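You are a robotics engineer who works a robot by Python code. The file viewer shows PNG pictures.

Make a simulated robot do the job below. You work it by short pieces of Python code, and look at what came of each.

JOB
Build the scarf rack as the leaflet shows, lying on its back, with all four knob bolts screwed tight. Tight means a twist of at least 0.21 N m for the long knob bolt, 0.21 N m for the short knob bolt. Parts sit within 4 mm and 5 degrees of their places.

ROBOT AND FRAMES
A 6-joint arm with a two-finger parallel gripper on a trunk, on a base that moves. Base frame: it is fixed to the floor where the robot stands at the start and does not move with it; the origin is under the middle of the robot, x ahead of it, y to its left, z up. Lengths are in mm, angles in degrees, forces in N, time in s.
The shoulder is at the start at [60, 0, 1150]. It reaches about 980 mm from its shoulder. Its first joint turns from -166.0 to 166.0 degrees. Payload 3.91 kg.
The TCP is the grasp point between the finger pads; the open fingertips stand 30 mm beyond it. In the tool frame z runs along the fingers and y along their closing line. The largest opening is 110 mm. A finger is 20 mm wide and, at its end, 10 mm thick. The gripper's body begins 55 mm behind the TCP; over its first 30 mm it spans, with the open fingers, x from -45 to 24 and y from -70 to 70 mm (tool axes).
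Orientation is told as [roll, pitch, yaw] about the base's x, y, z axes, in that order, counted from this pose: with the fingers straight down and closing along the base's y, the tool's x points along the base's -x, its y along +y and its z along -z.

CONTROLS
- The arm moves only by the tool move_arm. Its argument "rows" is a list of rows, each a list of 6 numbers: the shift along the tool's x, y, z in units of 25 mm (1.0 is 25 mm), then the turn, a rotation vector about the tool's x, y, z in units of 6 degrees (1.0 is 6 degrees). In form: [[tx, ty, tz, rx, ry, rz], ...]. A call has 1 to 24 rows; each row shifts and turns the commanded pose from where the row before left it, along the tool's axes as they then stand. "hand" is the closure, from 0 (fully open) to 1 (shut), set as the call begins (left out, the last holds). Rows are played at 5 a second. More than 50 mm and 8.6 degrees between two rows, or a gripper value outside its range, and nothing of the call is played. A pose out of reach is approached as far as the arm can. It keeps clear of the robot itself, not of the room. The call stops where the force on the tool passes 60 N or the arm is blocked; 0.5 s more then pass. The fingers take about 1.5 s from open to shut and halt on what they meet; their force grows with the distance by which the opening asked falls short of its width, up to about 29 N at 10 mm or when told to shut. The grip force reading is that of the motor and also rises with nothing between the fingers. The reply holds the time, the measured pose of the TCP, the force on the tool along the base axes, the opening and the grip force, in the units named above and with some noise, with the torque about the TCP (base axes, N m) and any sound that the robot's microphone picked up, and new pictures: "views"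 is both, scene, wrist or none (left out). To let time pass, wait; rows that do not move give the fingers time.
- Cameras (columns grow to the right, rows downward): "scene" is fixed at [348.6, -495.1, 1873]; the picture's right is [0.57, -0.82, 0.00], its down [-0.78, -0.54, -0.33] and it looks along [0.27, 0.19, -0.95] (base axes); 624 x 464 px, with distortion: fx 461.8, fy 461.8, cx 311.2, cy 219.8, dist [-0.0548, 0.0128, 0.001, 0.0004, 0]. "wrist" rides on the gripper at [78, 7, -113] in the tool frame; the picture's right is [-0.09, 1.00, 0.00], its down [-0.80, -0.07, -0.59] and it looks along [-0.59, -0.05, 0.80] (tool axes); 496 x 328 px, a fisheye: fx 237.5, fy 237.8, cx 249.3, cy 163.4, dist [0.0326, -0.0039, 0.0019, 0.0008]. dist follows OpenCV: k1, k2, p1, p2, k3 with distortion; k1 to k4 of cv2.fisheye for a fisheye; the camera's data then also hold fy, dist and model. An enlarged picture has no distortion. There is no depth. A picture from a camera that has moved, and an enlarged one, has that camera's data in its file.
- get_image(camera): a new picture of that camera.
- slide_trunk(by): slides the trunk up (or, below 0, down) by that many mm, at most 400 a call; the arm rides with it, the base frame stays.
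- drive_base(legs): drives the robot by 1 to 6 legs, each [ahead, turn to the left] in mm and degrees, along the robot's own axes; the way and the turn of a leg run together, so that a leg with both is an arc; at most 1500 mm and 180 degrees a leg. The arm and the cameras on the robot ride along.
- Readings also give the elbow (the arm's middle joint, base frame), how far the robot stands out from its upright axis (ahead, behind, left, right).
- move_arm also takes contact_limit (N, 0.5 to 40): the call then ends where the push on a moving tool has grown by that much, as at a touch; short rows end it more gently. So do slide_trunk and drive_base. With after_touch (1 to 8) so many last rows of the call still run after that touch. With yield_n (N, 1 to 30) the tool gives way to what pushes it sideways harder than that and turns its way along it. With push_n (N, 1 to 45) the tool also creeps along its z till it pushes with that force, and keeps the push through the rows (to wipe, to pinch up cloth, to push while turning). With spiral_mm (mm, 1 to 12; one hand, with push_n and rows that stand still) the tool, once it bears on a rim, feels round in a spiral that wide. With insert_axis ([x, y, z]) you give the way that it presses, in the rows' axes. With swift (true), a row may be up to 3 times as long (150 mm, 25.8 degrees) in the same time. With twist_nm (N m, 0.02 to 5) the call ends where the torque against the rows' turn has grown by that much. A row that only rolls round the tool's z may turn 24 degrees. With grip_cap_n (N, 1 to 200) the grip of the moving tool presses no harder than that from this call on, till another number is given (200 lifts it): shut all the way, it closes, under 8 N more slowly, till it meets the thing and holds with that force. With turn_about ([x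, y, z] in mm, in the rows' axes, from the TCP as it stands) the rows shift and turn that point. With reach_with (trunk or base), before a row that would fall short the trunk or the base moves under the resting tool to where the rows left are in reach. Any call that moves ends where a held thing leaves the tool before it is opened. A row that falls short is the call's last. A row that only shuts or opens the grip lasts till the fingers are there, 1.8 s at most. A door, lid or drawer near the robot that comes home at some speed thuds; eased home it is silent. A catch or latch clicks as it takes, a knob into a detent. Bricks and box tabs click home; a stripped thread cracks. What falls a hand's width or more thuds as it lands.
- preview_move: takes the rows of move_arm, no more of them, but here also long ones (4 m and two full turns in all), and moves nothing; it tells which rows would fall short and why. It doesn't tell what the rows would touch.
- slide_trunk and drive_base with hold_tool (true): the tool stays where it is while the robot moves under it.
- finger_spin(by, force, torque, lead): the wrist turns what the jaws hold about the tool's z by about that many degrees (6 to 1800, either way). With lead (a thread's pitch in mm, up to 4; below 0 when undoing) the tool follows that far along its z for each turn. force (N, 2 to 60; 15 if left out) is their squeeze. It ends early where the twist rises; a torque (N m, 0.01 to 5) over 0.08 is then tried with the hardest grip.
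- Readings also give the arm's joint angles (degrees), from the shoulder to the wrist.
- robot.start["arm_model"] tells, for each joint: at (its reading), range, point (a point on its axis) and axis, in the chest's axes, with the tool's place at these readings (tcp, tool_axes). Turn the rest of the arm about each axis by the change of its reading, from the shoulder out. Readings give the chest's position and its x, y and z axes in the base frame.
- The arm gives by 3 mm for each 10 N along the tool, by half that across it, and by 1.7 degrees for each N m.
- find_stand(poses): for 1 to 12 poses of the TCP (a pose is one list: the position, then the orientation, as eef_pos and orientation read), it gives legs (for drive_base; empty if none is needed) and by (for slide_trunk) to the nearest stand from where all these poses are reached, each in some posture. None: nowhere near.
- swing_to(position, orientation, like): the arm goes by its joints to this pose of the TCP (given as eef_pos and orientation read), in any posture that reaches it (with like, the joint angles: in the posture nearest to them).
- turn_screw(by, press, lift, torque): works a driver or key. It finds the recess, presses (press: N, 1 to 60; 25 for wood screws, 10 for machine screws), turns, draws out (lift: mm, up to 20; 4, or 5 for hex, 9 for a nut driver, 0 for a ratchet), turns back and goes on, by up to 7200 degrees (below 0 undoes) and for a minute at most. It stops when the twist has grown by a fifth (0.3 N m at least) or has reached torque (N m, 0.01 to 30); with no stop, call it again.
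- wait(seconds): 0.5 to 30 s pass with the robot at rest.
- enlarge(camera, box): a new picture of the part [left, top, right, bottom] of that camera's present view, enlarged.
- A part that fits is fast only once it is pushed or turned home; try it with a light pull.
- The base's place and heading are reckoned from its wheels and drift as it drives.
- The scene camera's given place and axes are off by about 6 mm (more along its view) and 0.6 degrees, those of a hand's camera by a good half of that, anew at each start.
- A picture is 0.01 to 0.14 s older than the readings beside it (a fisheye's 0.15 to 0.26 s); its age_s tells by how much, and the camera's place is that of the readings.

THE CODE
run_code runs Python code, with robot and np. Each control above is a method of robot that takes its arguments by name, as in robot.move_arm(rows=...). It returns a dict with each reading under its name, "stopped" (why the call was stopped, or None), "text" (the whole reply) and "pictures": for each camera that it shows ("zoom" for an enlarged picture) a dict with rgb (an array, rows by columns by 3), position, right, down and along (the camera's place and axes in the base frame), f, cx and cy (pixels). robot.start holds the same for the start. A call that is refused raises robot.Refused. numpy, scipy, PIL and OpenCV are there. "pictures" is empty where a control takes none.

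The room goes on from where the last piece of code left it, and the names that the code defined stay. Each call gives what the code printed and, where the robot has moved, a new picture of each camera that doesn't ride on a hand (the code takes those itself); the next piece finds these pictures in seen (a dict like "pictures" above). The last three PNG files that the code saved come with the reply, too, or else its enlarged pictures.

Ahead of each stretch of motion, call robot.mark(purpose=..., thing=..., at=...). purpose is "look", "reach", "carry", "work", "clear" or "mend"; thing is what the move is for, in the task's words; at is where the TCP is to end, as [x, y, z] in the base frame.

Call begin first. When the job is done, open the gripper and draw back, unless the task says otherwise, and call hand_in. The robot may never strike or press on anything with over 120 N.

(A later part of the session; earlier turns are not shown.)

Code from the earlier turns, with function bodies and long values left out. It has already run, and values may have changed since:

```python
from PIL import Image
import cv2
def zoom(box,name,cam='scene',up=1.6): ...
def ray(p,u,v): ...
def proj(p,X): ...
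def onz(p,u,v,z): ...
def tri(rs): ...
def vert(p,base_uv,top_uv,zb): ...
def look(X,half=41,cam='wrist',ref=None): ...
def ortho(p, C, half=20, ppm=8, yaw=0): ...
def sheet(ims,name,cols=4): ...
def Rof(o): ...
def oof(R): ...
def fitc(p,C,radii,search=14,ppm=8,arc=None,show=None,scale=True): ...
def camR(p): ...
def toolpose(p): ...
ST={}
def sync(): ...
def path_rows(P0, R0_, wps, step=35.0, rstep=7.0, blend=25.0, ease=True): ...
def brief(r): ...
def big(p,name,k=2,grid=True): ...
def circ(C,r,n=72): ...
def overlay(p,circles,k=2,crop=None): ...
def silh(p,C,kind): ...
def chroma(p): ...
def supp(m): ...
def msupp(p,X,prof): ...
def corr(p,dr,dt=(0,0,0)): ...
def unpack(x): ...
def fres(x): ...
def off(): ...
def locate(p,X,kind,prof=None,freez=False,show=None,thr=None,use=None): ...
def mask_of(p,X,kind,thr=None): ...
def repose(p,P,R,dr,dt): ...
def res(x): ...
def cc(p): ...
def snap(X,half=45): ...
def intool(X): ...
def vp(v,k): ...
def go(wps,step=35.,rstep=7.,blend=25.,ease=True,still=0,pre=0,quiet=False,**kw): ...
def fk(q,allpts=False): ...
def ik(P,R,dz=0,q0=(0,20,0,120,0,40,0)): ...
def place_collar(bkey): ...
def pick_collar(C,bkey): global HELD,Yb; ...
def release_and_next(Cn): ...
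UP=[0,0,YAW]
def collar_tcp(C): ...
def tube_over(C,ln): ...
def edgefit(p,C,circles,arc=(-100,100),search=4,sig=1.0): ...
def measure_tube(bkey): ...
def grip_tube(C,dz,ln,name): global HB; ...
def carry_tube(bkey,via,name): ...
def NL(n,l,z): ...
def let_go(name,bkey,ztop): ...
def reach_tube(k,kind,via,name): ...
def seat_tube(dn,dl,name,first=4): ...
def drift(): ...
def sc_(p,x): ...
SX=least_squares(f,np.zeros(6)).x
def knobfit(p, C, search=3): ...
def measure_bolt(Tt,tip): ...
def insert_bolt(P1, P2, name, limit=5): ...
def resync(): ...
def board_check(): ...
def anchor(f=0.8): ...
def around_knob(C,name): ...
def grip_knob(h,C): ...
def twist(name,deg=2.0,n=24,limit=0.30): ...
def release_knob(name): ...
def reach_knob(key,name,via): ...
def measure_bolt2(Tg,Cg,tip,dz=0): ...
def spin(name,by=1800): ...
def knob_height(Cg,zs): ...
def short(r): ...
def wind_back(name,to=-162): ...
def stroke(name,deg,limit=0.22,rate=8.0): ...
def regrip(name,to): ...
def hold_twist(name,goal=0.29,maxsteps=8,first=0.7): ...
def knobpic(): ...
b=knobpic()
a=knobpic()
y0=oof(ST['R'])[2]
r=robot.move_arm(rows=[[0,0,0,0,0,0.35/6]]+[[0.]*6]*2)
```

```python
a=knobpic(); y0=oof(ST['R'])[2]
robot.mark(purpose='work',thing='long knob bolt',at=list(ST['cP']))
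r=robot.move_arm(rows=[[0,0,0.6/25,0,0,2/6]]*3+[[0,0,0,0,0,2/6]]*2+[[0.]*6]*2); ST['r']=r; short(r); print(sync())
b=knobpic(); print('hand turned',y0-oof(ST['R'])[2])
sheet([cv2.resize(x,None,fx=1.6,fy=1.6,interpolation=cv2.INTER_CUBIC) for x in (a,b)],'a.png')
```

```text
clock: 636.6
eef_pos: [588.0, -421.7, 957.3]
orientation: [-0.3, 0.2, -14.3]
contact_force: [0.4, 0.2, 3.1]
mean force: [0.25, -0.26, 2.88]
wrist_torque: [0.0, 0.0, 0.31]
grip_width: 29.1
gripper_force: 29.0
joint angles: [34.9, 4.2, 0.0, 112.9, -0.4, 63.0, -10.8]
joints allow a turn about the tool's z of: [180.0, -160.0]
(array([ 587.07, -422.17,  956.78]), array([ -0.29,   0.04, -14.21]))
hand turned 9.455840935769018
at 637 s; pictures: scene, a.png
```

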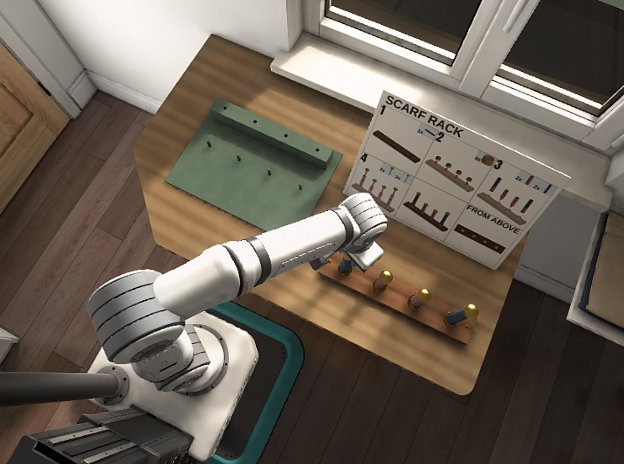

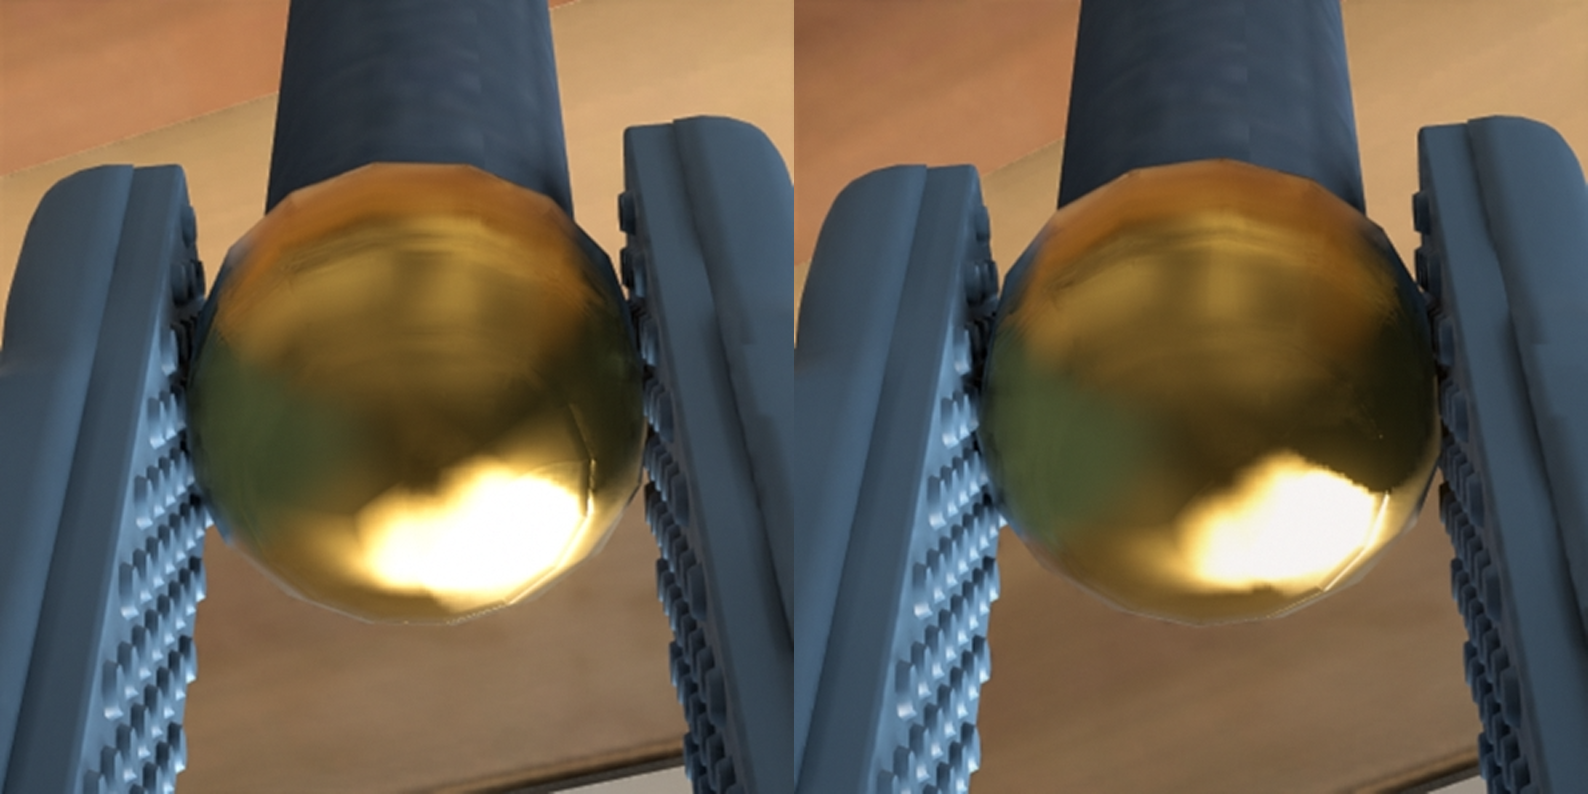

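```python
release_knob('long knob bolt')
P=ST['cP']; E_=NL(470,-400,1100)
robot.mark(purpose='clear',thing='scarf rack',at=list(E_))
go([(P+[0,0,65],None),(E_,UP)],blend=25,step=35,still=3,hand=0.0)
zz=board_check(); big(zz,'a.png',1.6)
S1=robot.get_image(camera='scene')['pictures']['scene']
B0={'b1':[587,-423.5],'b2':[599.7,-512.5],'b3':[612.5,-601.5],'b4':[625,-690]}
ims=[]
for k,zt in zip(B0,(943,893,893,943)):
    p=snap(np.r_[B0[k],(zt+805)/2],55); ims.append(p['rgb'])
sheet(ims,'b.png',2)
Image.fromarray(ST['pic']['rgb']).resize((992,656),Image.LANCZOS).save('c.png')
```

```text
t 639.9 cmd [ 526.79 -321.55 1100.  ] cam-cmd [-1.33 -0.19 -0.48] eef-cmd [ 0.81 -0.05 -0.2 ] o [-0.32 -0.06  8.9 ] F [0.3, 0.0, -0.4] [0.08, 0.28, 0.26] T [-0.02, 0.0, 0.01] w 109.8 0.1 rows 11
board ends moved [(0.91, array([-0.41, -2.  ])), (0.8, array([-2.58, -2.17]))]
at 640 s; pictures: scene, a.png, b.png, c.png
```

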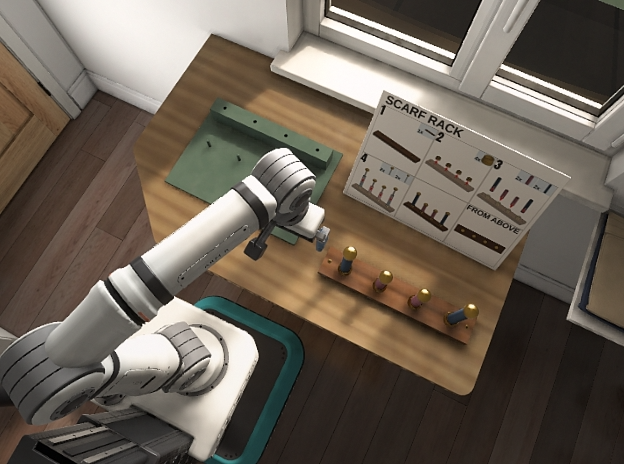

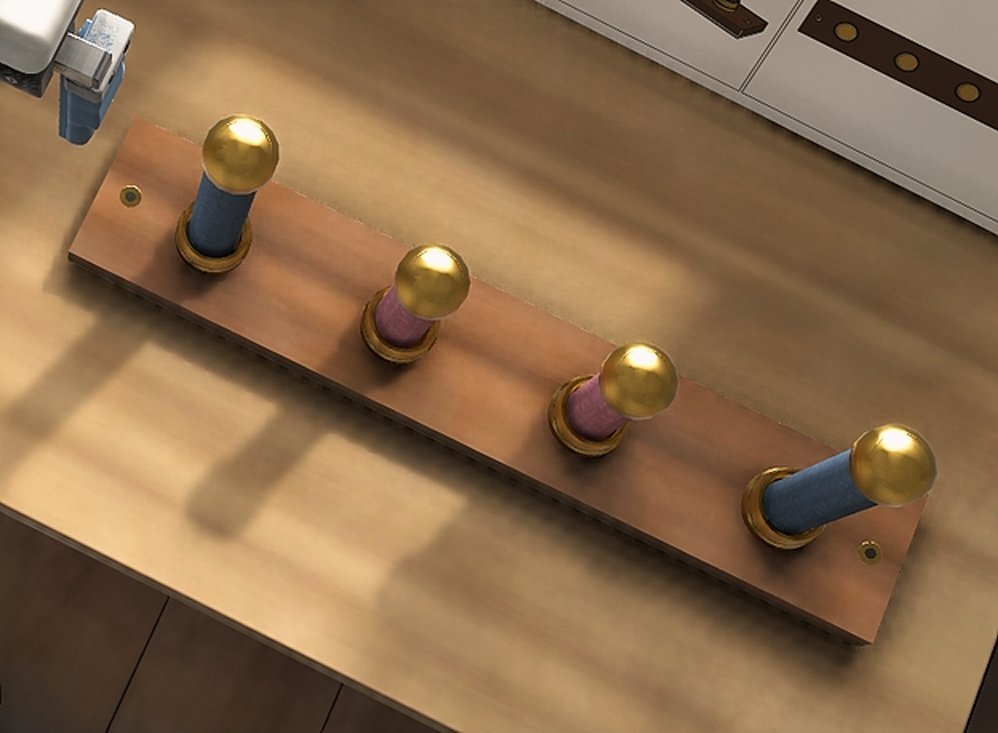

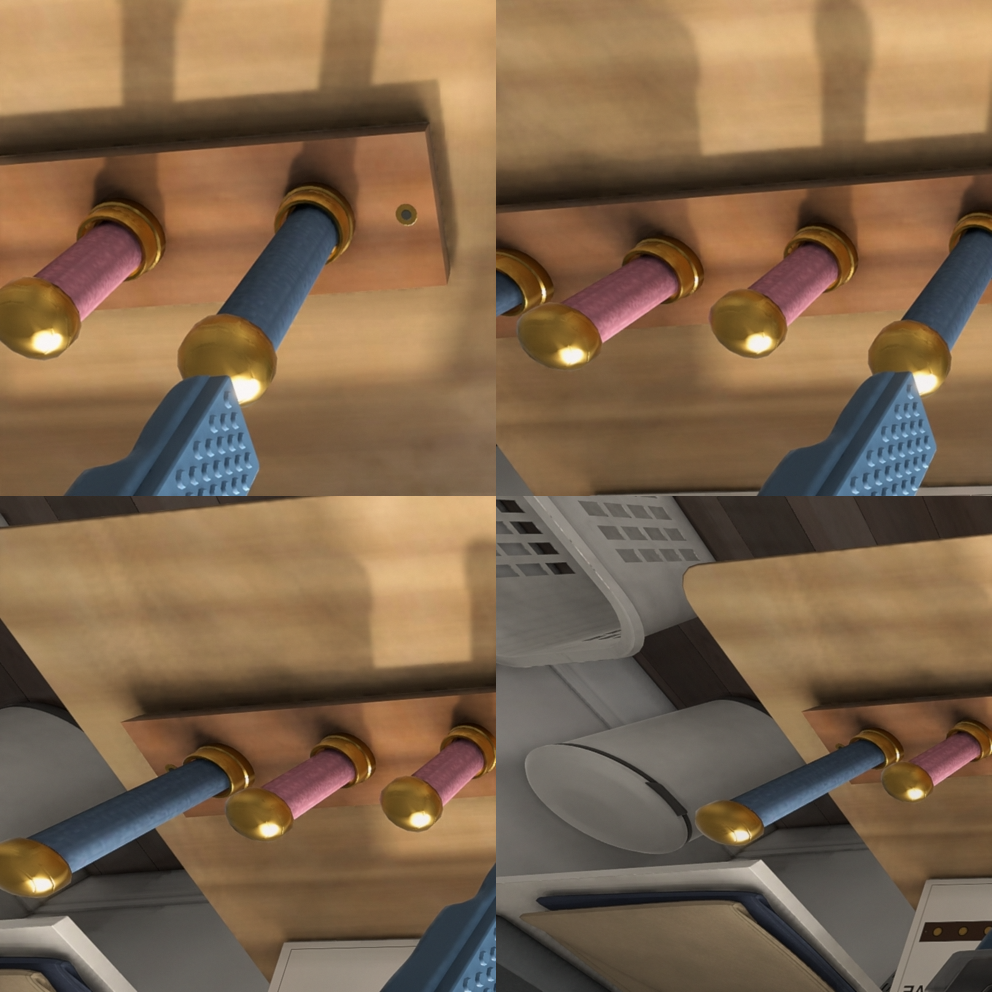

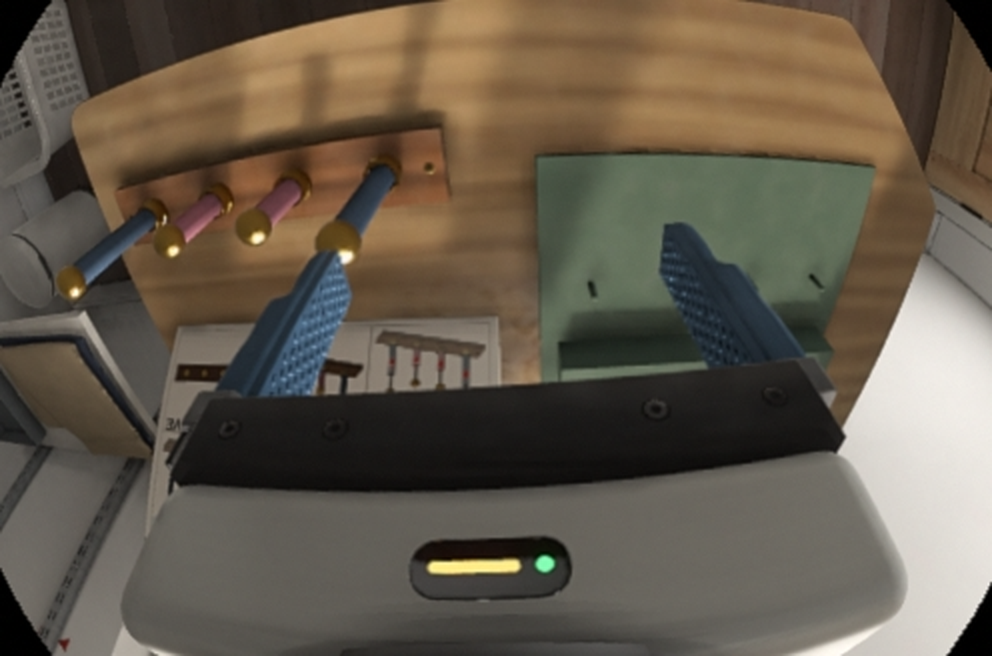

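```python
q=sc_(zz,SX); W=cc(ST['pic'])
ps=[snap(np.r_[B0[k],(zt+805)/2],55) for k,zt in zip(B0,(943,893,893,943))]
uvw=[(1,(910-496,357)),(1,(749-496,324)),(1,(559-496,336)),(3,(730-496,823-496))]
out=[]
for k,uv,(i,w) in zip(B0,[(240.5,153),(433,281),(639.5,380.5),(894.5,464)],uvw):
    X,e=tri([ray(q,uv[0]/1.6,uv[1]/1.6),ray(cc(ps[i]),*w)]); out.append(X); print(k,X,e,'off boss',X[:2]-B0[k])
print(np.linalg.norm(np.diff(np.array(out)[:,:2],axis=0),axis=1))
```

```text
b1 [ 588.25 -423.81  942.66] [0.02, 0.02] off boss [ 1.25 -0.31]
b2 [ 601.52 -513.26  892.78] [0.69, 0.69] off boss [ 1.82 -0.76]
b3 [ 613.65 -602.61  893.19] [0.42, 0.42] off boss [ 1.15 -1.11]
b4 [ 626.93 -691.88  943.22] [0.35, 0.35] off boss [ 1.93 -1.88]
[90.43 90.17 90.26]
at 640 s; pictures: 566_zoom.png, 567_zoom.png, 568_zoom.png
```

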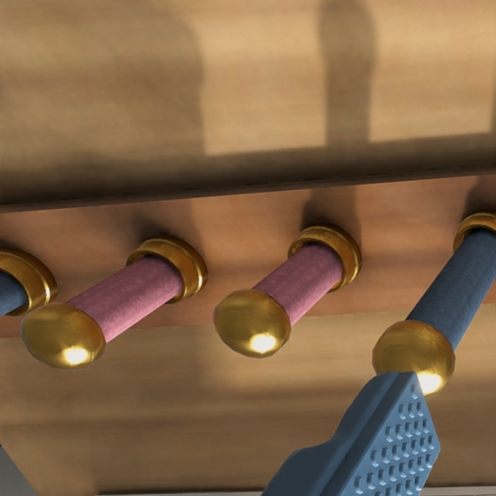

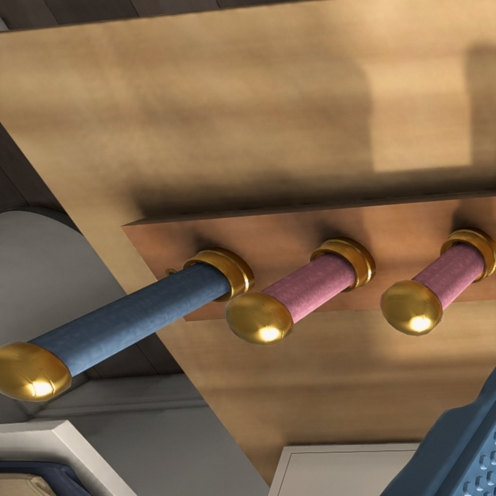

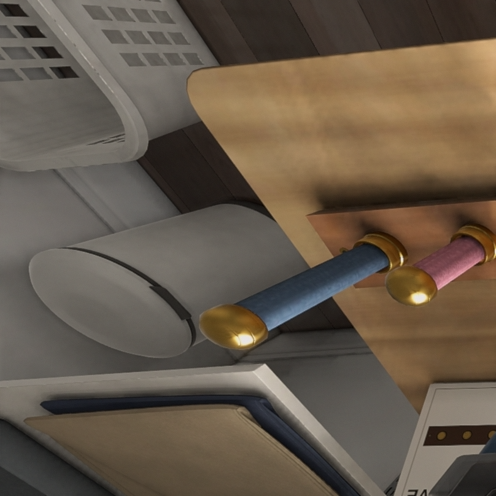

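Request:
hand_in()

```text
Handed in.
```

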